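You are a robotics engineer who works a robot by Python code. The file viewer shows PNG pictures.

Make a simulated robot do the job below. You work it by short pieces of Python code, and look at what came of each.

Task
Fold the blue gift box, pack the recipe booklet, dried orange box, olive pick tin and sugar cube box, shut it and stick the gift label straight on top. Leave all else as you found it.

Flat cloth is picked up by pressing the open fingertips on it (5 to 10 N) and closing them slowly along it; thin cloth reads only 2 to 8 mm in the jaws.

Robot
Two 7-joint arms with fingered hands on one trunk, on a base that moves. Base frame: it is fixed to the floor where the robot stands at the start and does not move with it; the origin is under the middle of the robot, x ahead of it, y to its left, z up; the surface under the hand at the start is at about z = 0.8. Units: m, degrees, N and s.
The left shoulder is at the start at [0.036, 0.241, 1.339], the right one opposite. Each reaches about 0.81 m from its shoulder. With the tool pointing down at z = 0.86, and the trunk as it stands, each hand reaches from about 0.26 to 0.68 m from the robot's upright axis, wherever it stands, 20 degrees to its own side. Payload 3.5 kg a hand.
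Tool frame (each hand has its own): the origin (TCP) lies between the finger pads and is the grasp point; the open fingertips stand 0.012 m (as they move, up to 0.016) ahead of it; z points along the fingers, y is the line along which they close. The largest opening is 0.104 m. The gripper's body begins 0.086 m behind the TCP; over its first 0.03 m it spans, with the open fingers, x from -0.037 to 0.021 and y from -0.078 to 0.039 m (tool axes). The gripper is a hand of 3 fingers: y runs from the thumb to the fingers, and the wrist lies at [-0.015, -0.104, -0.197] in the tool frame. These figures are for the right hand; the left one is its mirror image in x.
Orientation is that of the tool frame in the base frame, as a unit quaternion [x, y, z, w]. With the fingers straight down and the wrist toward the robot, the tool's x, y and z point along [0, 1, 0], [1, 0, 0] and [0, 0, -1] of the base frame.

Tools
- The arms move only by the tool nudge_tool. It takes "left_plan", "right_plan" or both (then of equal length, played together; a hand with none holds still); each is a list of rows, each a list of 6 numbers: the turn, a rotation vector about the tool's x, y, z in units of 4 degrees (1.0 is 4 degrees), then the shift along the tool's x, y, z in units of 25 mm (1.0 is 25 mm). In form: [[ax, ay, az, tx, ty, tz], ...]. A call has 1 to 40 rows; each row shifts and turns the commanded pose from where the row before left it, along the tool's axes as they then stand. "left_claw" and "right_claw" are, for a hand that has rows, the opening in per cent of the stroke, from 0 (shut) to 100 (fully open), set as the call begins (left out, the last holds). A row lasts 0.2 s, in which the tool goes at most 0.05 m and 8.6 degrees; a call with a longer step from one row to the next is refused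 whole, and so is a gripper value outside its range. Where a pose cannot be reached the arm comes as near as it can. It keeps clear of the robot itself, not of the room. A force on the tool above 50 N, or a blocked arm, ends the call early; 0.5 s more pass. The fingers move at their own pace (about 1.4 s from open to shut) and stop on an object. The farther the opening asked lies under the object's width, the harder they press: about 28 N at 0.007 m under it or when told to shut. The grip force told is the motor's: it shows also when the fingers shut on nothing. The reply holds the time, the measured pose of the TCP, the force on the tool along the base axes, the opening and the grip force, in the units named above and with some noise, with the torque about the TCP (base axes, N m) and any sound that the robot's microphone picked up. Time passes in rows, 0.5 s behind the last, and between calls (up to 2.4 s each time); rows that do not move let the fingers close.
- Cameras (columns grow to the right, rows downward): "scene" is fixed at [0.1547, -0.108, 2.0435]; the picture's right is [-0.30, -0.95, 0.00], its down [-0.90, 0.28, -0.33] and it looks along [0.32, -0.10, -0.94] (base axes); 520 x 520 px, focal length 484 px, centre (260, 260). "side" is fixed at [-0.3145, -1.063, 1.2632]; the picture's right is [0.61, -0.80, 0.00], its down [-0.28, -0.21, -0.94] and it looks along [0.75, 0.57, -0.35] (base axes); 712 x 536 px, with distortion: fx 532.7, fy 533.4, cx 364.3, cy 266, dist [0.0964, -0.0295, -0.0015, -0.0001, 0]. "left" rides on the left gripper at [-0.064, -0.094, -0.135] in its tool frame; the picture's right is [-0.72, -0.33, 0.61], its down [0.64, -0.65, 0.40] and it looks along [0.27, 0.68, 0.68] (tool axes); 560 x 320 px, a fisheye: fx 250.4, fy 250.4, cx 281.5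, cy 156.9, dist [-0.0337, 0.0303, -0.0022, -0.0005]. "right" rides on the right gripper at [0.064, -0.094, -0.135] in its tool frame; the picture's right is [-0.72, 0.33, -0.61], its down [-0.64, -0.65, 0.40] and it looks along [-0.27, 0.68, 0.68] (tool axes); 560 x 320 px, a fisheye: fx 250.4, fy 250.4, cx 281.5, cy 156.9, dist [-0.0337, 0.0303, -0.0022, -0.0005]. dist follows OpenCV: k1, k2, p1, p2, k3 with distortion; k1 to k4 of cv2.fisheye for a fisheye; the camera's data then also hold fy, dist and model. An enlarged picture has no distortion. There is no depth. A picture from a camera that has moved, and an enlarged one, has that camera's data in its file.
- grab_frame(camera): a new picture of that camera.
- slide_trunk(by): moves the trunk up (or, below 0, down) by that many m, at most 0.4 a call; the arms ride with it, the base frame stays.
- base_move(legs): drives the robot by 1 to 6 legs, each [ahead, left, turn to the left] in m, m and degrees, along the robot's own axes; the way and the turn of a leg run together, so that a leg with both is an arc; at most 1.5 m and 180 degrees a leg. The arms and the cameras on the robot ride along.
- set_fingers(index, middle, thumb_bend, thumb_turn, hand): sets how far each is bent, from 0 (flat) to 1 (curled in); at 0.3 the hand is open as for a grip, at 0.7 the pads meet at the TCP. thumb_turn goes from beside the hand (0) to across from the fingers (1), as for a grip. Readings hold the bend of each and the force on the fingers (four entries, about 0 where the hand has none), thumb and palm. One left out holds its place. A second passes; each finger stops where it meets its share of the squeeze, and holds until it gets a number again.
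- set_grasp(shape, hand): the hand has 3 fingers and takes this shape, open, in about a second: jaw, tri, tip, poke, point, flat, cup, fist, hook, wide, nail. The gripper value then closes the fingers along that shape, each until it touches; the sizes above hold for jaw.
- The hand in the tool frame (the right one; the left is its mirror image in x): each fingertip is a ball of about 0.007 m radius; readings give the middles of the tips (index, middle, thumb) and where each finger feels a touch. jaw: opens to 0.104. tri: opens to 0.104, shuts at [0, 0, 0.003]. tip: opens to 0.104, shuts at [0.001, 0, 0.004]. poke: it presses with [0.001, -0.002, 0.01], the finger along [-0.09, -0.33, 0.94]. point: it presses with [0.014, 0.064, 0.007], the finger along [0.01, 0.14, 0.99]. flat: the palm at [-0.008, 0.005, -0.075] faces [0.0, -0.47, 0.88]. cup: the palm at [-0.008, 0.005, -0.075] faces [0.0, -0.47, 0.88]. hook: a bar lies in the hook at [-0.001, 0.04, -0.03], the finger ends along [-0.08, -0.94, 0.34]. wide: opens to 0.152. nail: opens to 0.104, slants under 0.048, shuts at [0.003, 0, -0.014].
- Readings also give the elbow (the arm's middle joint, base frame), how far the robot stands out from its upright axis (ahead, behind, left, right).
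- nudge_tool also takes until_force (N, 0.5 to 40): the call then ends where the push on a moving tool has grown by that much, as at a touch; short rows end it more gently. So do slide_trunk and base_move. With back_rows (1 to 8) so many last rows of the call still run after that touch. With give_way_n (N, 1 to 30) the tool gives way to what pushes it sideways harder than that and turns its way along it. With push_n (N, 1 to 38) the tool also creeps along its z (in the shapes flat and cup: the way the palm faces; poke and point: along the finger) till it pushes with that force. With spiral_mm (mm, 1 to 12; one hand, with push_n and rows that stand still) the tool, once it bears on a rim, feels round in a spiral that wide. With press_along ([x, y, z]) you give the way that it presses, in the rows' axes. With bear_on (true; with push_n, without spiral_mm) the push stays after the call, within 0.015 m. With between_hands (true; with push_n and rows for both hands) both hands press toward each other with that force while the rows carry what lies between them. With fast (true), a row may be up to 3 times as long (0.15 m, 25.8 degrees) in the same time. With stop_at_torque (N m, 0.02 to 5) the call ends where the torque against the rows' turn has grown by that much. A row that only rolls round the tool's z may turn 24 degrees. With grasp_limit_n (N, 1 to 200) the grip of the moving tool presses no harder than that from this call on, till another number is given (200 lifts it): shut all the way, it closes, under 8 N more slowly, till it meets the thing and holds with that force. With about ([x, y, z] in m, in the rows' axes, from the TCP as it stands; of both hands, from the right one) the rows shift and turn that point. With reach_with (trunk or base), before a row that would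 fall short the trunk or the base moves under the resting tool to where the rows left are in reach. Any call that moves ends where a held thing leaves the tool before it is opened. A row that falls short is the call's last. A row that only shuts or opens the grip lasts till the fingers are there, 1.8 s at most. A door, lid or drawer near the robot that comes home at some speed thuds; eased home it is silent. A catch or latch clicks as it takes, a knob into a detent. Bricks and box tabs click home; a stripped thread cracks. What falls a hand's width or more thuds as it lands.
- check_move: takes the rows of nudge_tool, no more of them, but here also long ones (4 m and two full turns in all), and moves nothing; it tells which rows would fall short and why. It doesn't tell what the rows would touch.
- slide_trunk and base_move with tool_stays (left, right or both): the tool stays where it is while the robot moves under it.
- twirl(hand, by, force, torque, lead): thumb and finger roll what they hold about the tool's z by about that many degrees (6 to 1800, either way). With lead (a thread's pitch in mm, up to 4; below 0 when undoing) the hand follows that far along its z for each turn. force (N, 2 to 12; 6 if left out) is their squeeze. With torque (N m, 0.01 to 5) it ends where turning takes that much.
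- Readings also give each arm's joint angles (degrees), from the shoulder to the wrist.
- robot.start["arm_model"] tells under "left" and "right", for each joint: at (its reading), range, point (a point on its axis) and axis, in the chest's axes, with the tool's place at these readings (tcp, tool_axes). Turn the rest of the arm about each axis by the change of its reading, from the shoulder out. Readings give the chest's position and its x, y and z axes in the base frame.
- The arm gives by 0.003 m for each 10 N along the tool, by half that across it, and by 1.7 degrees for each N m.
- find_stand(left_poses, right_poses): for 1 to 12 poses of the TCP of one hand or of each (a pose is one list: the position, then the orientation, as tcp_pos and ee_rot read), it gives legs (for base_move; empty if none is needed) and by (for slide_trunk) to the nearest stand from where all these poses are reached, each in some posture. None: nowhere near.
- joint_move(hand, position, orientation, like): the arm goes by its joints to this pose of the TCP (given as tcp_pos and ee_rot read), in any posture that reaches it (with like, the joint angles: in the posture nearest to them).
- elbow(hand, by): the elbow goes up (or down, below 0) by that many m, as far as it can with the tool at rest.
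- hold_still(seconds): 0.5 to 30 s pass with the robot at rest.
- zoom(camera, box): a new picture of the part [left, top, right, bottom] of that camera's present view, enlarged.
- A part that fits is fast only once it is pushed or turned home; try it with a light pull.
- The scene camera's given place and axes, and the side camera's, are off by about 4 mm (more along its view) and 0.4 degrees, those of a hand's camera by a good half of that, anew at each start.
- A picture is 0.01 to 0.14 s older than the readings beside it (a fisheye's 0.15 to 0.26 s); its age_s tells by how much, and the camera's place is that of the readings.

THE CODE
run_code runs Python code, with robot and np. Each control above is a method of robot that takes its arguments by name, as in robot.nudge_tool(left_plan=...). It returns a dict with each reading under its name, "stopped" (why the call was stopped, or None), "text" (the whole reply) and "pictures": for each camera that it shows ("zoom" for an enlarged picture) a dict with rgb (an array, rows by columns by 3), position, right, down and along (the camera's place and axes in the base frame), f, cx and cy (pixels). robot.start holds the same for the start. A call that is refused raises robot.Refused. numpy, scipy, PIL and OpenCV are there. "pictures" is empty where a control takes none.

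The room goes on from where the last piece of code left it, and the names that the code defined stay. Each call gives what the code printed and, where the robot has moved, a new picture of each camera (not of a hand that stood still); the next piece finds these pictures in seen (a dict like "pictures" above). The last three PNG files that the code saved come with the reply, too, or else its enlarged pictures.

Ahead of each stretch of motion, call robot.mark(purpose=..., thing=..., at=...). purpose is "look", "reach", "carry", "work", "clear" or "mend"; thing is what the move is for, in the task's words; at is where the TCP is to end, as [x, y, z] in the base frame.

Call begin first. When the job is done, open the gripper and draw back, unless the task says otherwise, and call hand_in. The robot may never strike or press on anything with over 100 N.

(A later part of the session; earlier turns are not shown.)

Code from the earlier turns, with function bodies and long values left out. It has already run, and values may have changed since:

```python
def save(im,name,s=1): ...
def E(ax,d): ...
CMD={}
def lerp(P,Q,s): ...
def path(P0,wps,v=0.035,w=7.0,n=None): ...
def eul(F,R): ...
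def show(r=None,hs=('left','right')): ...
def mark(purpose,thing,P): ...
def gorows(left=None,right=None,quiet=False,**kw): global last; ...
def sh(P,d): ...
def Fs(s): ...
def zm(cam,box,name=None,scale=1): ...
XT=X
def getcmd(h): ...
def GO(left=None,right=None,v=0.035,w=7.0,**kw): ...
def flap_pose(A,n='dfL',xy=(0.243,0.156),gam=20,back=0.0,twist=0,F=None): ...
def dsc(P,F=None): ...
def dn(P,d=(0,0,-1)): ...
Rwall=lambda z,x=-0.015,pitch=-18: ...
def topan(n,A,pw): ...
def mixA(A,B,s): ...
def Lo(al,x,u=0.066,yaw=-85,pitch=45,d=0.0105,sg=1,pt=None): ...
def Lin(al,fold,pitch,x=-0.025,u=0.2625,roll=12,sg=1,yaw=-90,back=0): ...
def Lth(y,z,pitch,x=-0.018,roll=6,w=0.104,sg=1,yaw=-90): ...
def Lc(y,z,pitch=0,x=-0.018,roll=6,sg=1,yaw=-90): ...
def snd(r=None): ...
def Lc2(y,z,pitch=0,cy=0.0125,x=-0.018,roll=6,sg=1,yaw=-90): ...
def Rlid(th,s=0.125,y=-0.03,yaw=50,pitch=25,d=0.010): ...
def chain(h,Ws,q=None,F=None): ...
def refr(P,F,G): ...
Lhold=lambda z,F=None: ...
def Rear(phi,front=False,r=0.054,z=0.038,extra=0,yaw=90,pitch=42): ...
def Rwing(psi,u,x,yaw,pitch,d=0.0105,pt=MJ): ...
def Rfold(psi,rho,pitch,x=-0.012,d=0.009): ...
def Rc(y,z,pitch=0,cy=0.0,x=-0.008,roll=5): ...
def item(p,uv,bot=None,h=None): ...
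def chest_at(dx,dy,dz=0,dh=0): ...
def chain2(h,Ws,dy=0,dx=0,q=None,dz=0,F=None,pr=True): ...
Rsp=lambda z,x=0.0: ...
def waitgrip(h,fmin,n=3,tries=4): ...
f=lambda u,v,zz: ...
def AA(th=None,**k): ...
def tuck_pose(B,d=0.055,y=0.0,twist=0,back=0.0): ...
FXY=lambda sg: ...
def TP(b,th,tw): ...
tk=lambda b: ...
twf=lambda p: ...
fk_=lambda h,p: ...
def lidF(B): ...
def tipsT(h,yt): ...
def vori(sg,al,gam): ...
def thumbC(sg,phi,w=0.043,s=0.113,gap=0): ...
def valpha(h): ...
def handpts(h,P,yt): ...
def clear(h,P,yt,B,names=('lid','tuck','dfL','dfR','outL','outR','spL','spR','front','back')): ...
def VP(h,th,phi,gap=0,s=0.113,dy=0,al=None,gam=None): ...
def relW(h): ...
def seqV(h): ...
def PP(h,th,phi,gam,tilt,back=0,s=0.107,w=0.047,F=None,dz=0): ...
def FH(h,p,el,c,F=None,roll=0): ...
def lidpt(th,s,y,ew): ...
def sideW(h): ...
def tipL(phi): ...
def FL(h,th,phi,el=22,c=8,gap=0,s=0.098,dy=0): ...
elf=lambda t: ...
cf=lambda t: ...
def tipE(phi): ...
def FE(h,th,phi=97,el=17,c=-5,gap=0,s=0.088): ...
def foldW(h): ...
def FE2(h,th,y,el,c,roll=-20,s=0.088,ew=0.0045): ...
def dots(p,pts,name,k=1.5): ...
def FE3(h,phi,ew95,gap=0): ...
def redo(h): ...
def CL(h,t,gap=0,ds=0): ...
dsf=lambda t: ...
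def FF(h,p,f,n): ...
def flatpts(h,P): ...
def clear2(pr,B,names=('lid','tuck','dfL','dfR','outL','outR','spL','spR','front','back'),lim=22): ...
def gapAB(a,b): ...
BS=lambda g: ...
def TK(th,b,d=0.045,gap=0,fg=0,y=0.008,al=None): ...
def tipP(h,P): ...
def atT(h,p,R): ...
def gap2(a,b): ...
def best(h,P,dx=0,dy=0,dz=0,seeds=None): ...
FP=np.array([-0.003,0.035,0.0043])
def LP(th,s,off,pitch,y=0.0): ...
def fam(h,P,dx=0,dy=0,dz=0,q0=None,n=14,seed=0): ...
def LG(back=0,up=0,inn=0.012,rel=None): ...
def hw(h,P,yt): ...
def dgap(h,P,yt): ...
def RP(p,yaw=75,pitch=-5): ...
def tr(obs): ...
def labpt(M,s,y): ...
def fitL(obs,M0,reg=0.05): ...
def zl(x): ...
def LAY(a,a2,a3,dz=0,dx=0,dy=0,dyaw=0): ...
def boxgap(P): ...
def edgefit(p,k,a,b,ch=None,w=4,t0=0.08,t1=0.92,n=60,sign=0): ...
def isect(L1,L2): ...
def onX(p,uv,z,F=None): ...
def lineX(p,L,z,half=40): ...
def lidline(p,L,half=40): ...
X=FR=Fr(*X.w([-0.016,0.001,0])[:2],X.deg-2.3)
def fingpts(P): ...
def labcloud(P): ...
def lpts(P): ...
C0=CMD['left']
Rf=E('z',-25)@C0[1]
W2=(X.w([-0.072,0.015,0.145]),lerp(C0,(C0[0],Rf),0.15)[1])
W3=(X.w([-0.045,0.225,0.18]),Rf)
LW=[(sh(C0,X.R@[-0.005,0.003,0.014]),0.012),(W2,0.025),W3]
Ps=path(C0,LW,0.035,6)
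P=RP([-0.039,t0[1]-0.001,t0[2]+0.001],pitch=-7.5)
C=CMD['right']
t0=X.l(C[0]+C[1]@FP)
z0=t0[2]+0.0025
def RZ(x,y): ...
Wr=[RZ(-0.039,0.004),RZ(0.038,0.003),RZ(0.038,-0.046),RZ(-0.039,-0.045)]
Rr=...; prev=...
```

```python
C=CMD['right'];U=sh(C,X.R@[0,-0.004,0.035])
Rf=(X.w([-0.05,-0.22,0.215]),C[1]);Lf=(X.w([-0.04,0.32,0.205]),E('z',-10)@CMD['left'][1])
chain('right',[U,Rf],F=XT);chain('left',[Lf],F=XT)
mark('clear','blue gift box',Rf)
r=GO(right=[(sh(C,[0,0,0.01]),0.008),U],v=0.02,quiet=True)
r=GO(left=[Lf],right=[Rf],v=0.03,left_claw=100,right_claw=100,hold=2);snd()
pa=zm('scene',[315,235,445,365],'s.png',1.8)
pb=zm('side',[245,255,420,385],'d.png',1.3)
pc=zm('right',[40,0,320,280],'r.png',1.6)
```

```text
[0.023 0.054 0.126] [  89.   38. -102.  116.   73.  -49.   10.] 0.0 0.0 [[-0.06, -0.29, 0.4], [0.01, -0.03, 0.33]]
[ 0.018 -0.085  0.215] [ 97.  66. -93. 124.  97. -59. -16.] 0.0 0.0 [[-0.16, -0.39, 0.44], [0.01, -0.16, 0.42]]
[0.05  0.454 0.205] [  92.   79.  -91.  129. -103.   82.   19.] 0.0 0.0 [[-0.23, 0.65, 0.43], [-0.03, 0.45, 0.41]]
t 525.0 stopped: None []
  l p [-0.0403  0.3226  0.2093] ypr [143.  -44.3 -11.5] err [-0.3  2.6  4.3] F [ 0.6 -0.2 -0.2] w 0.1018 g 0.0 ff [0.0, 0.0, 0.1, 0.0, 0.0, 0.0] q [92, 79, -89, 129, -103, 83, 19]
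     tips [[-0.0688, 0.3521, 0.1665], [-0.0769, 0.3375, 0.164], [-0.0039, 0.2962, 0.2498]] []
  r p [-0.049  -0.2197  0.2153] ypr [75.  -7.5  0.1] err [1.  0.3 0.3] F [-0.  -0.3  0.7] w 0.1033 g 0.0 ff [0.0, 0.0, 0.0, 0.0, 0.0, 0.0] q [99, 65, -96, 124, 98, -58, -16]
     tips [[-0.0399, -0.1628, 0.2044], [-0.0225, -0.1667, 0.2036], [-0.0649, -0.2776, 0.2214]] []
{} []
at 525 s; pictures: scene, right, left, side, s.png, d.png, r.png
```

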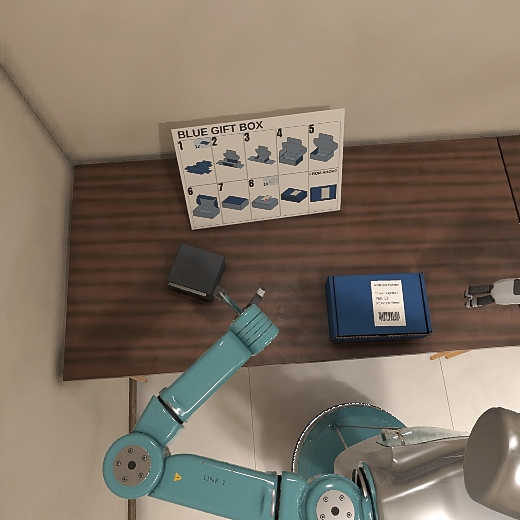

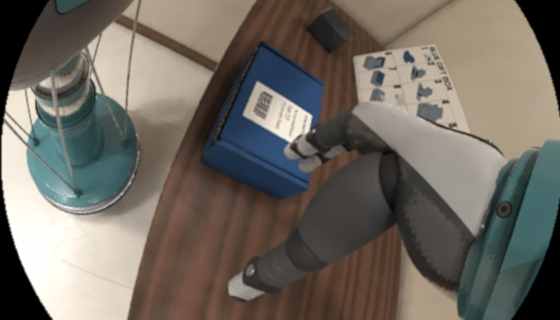

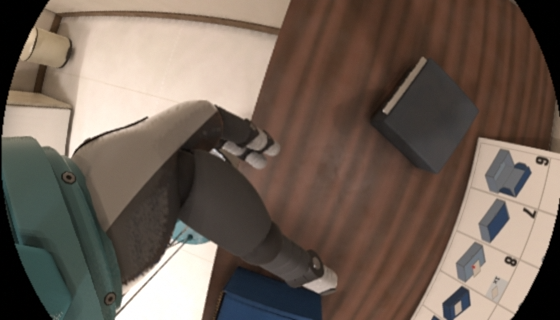

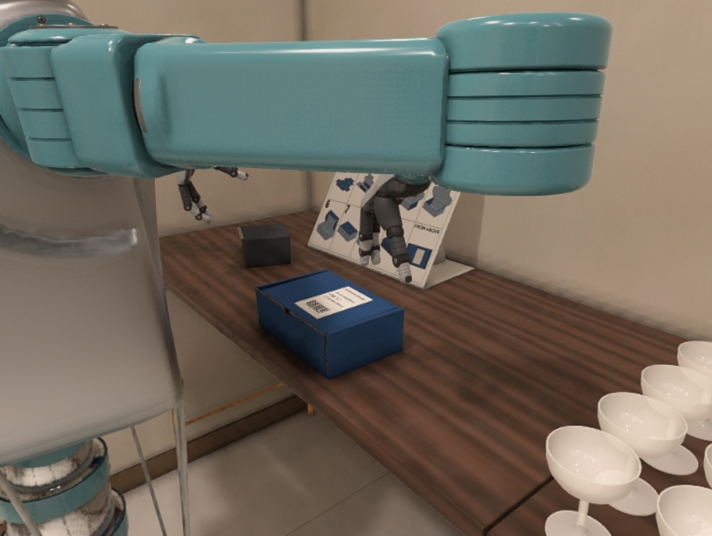

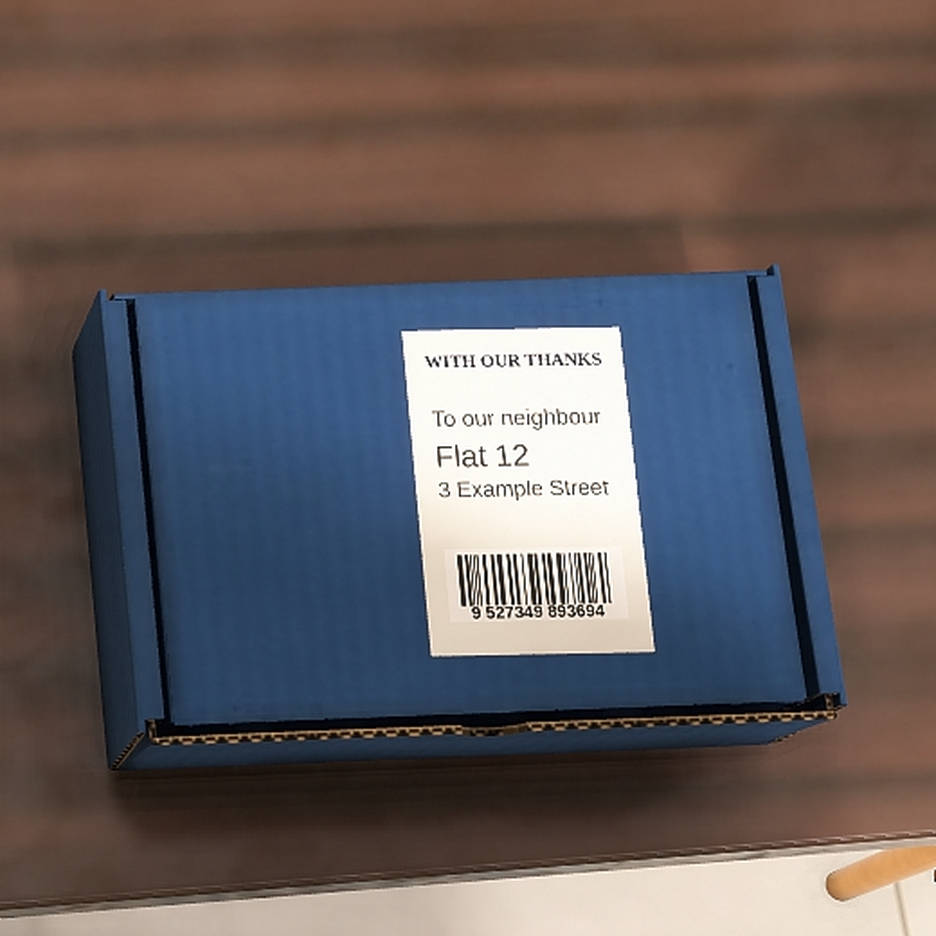

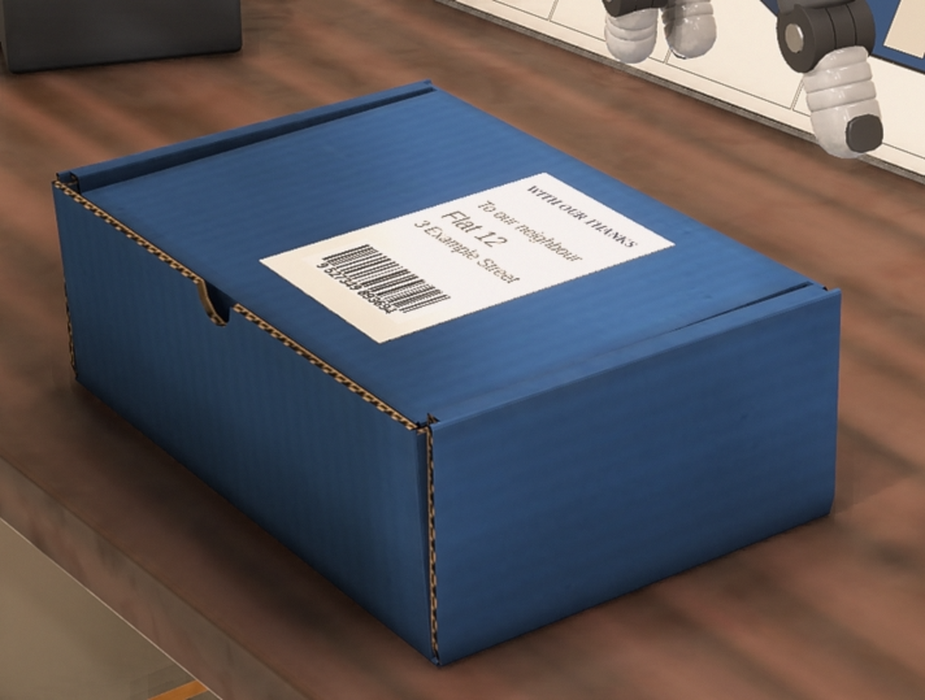

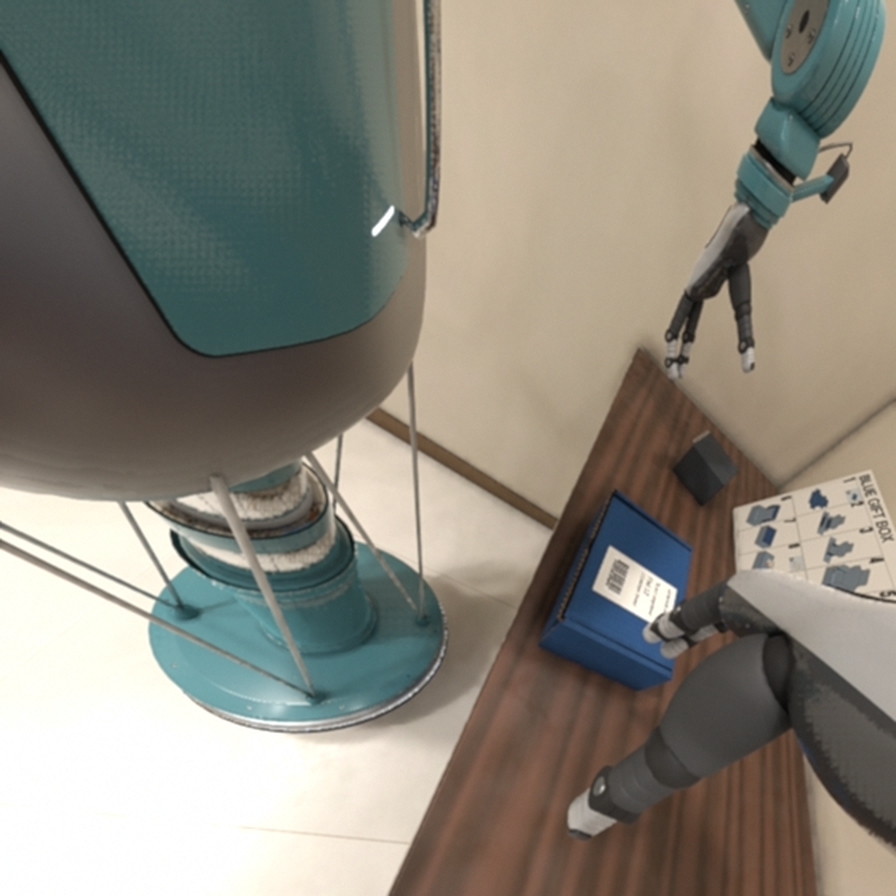

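```python
print('lid back',lineX(pa,edgefit(pa,1.8,(140,296),(745,274),ch=[-1,0,1]),0.0825))
print('label far',lineX(pa,edgefit(pa,1.8,(402,330),(620,326)),0.082),'near',lineX(pa,edgefit(pa,1.8,(431,656),(655,652)),0.079))
print([onX(pa,np.array(uv)/1.8,z).round(4).tolist() for uv,z in(((402,330),0.082),((620,326),0.082),((655,652),0.079),((431,656),0.079))])
for cam in('scene','side'):
    a=robot.start['pictures'][cam]['rgb'];b=robot.grab_frame(camera=cam)['pictures'][cam]['rgb'];save(np.concatenate([a,b],1),cam+'_cmp.png',1)
```

```text
lid back (array([0.0748, 0.0009, 0.0825]), np.float64(0.07), np.float64(0.16))
label far (array([ 0.0568, -0.0223,  0.082 ]), np.float64(-1.05), np.float64(0.18)) near (array([-0.0589, -0.0192,  0.079 ]), np.float64(-1.16), np.float64(0.17))
[[0.0578, 0.0163, 0.082], [0.0564, -0.0609, 0.082], [-0.0596, -0.0583, 0.079], [-0.058, 0.0188, 0.079]]
at 525 s; pictures: scene_cmp.png, side_cmp.png
```

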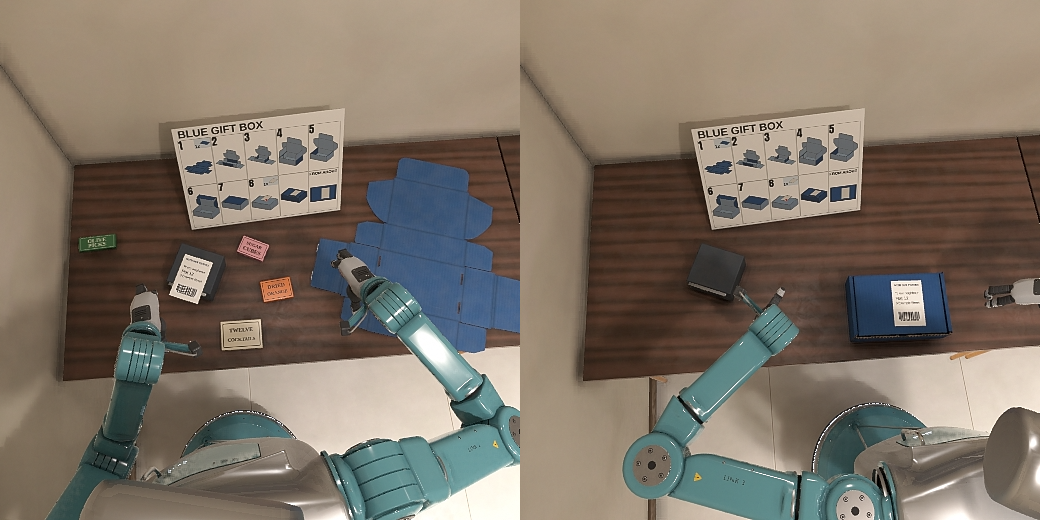

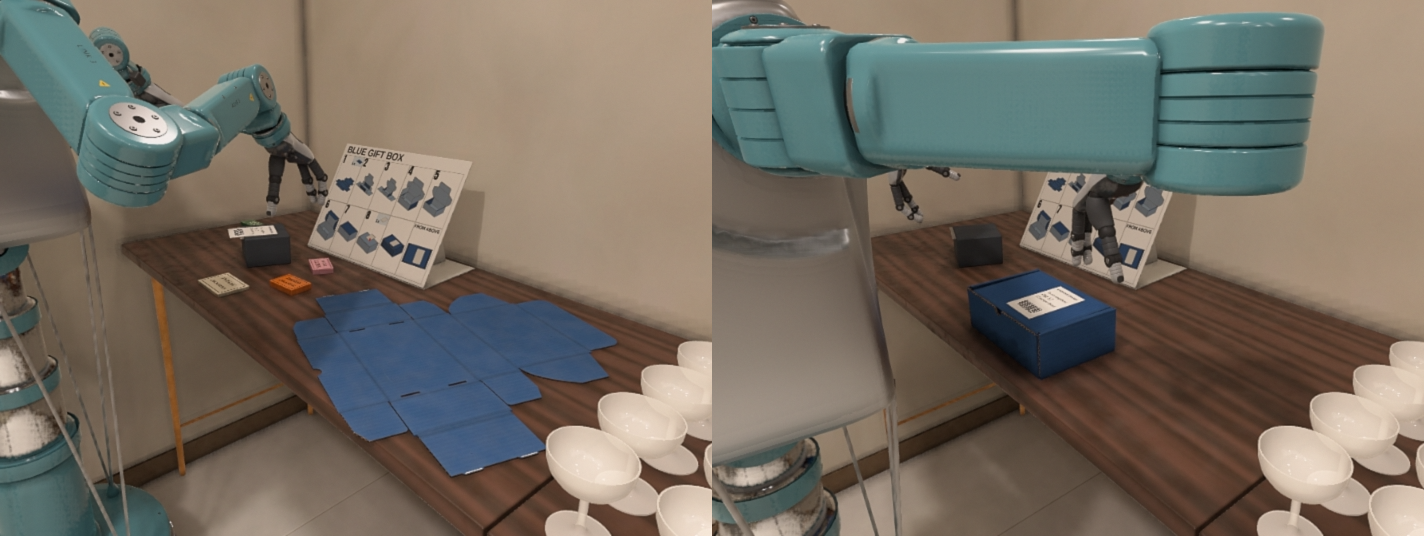

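Request:
hand_in()

```text
Handed in.
```

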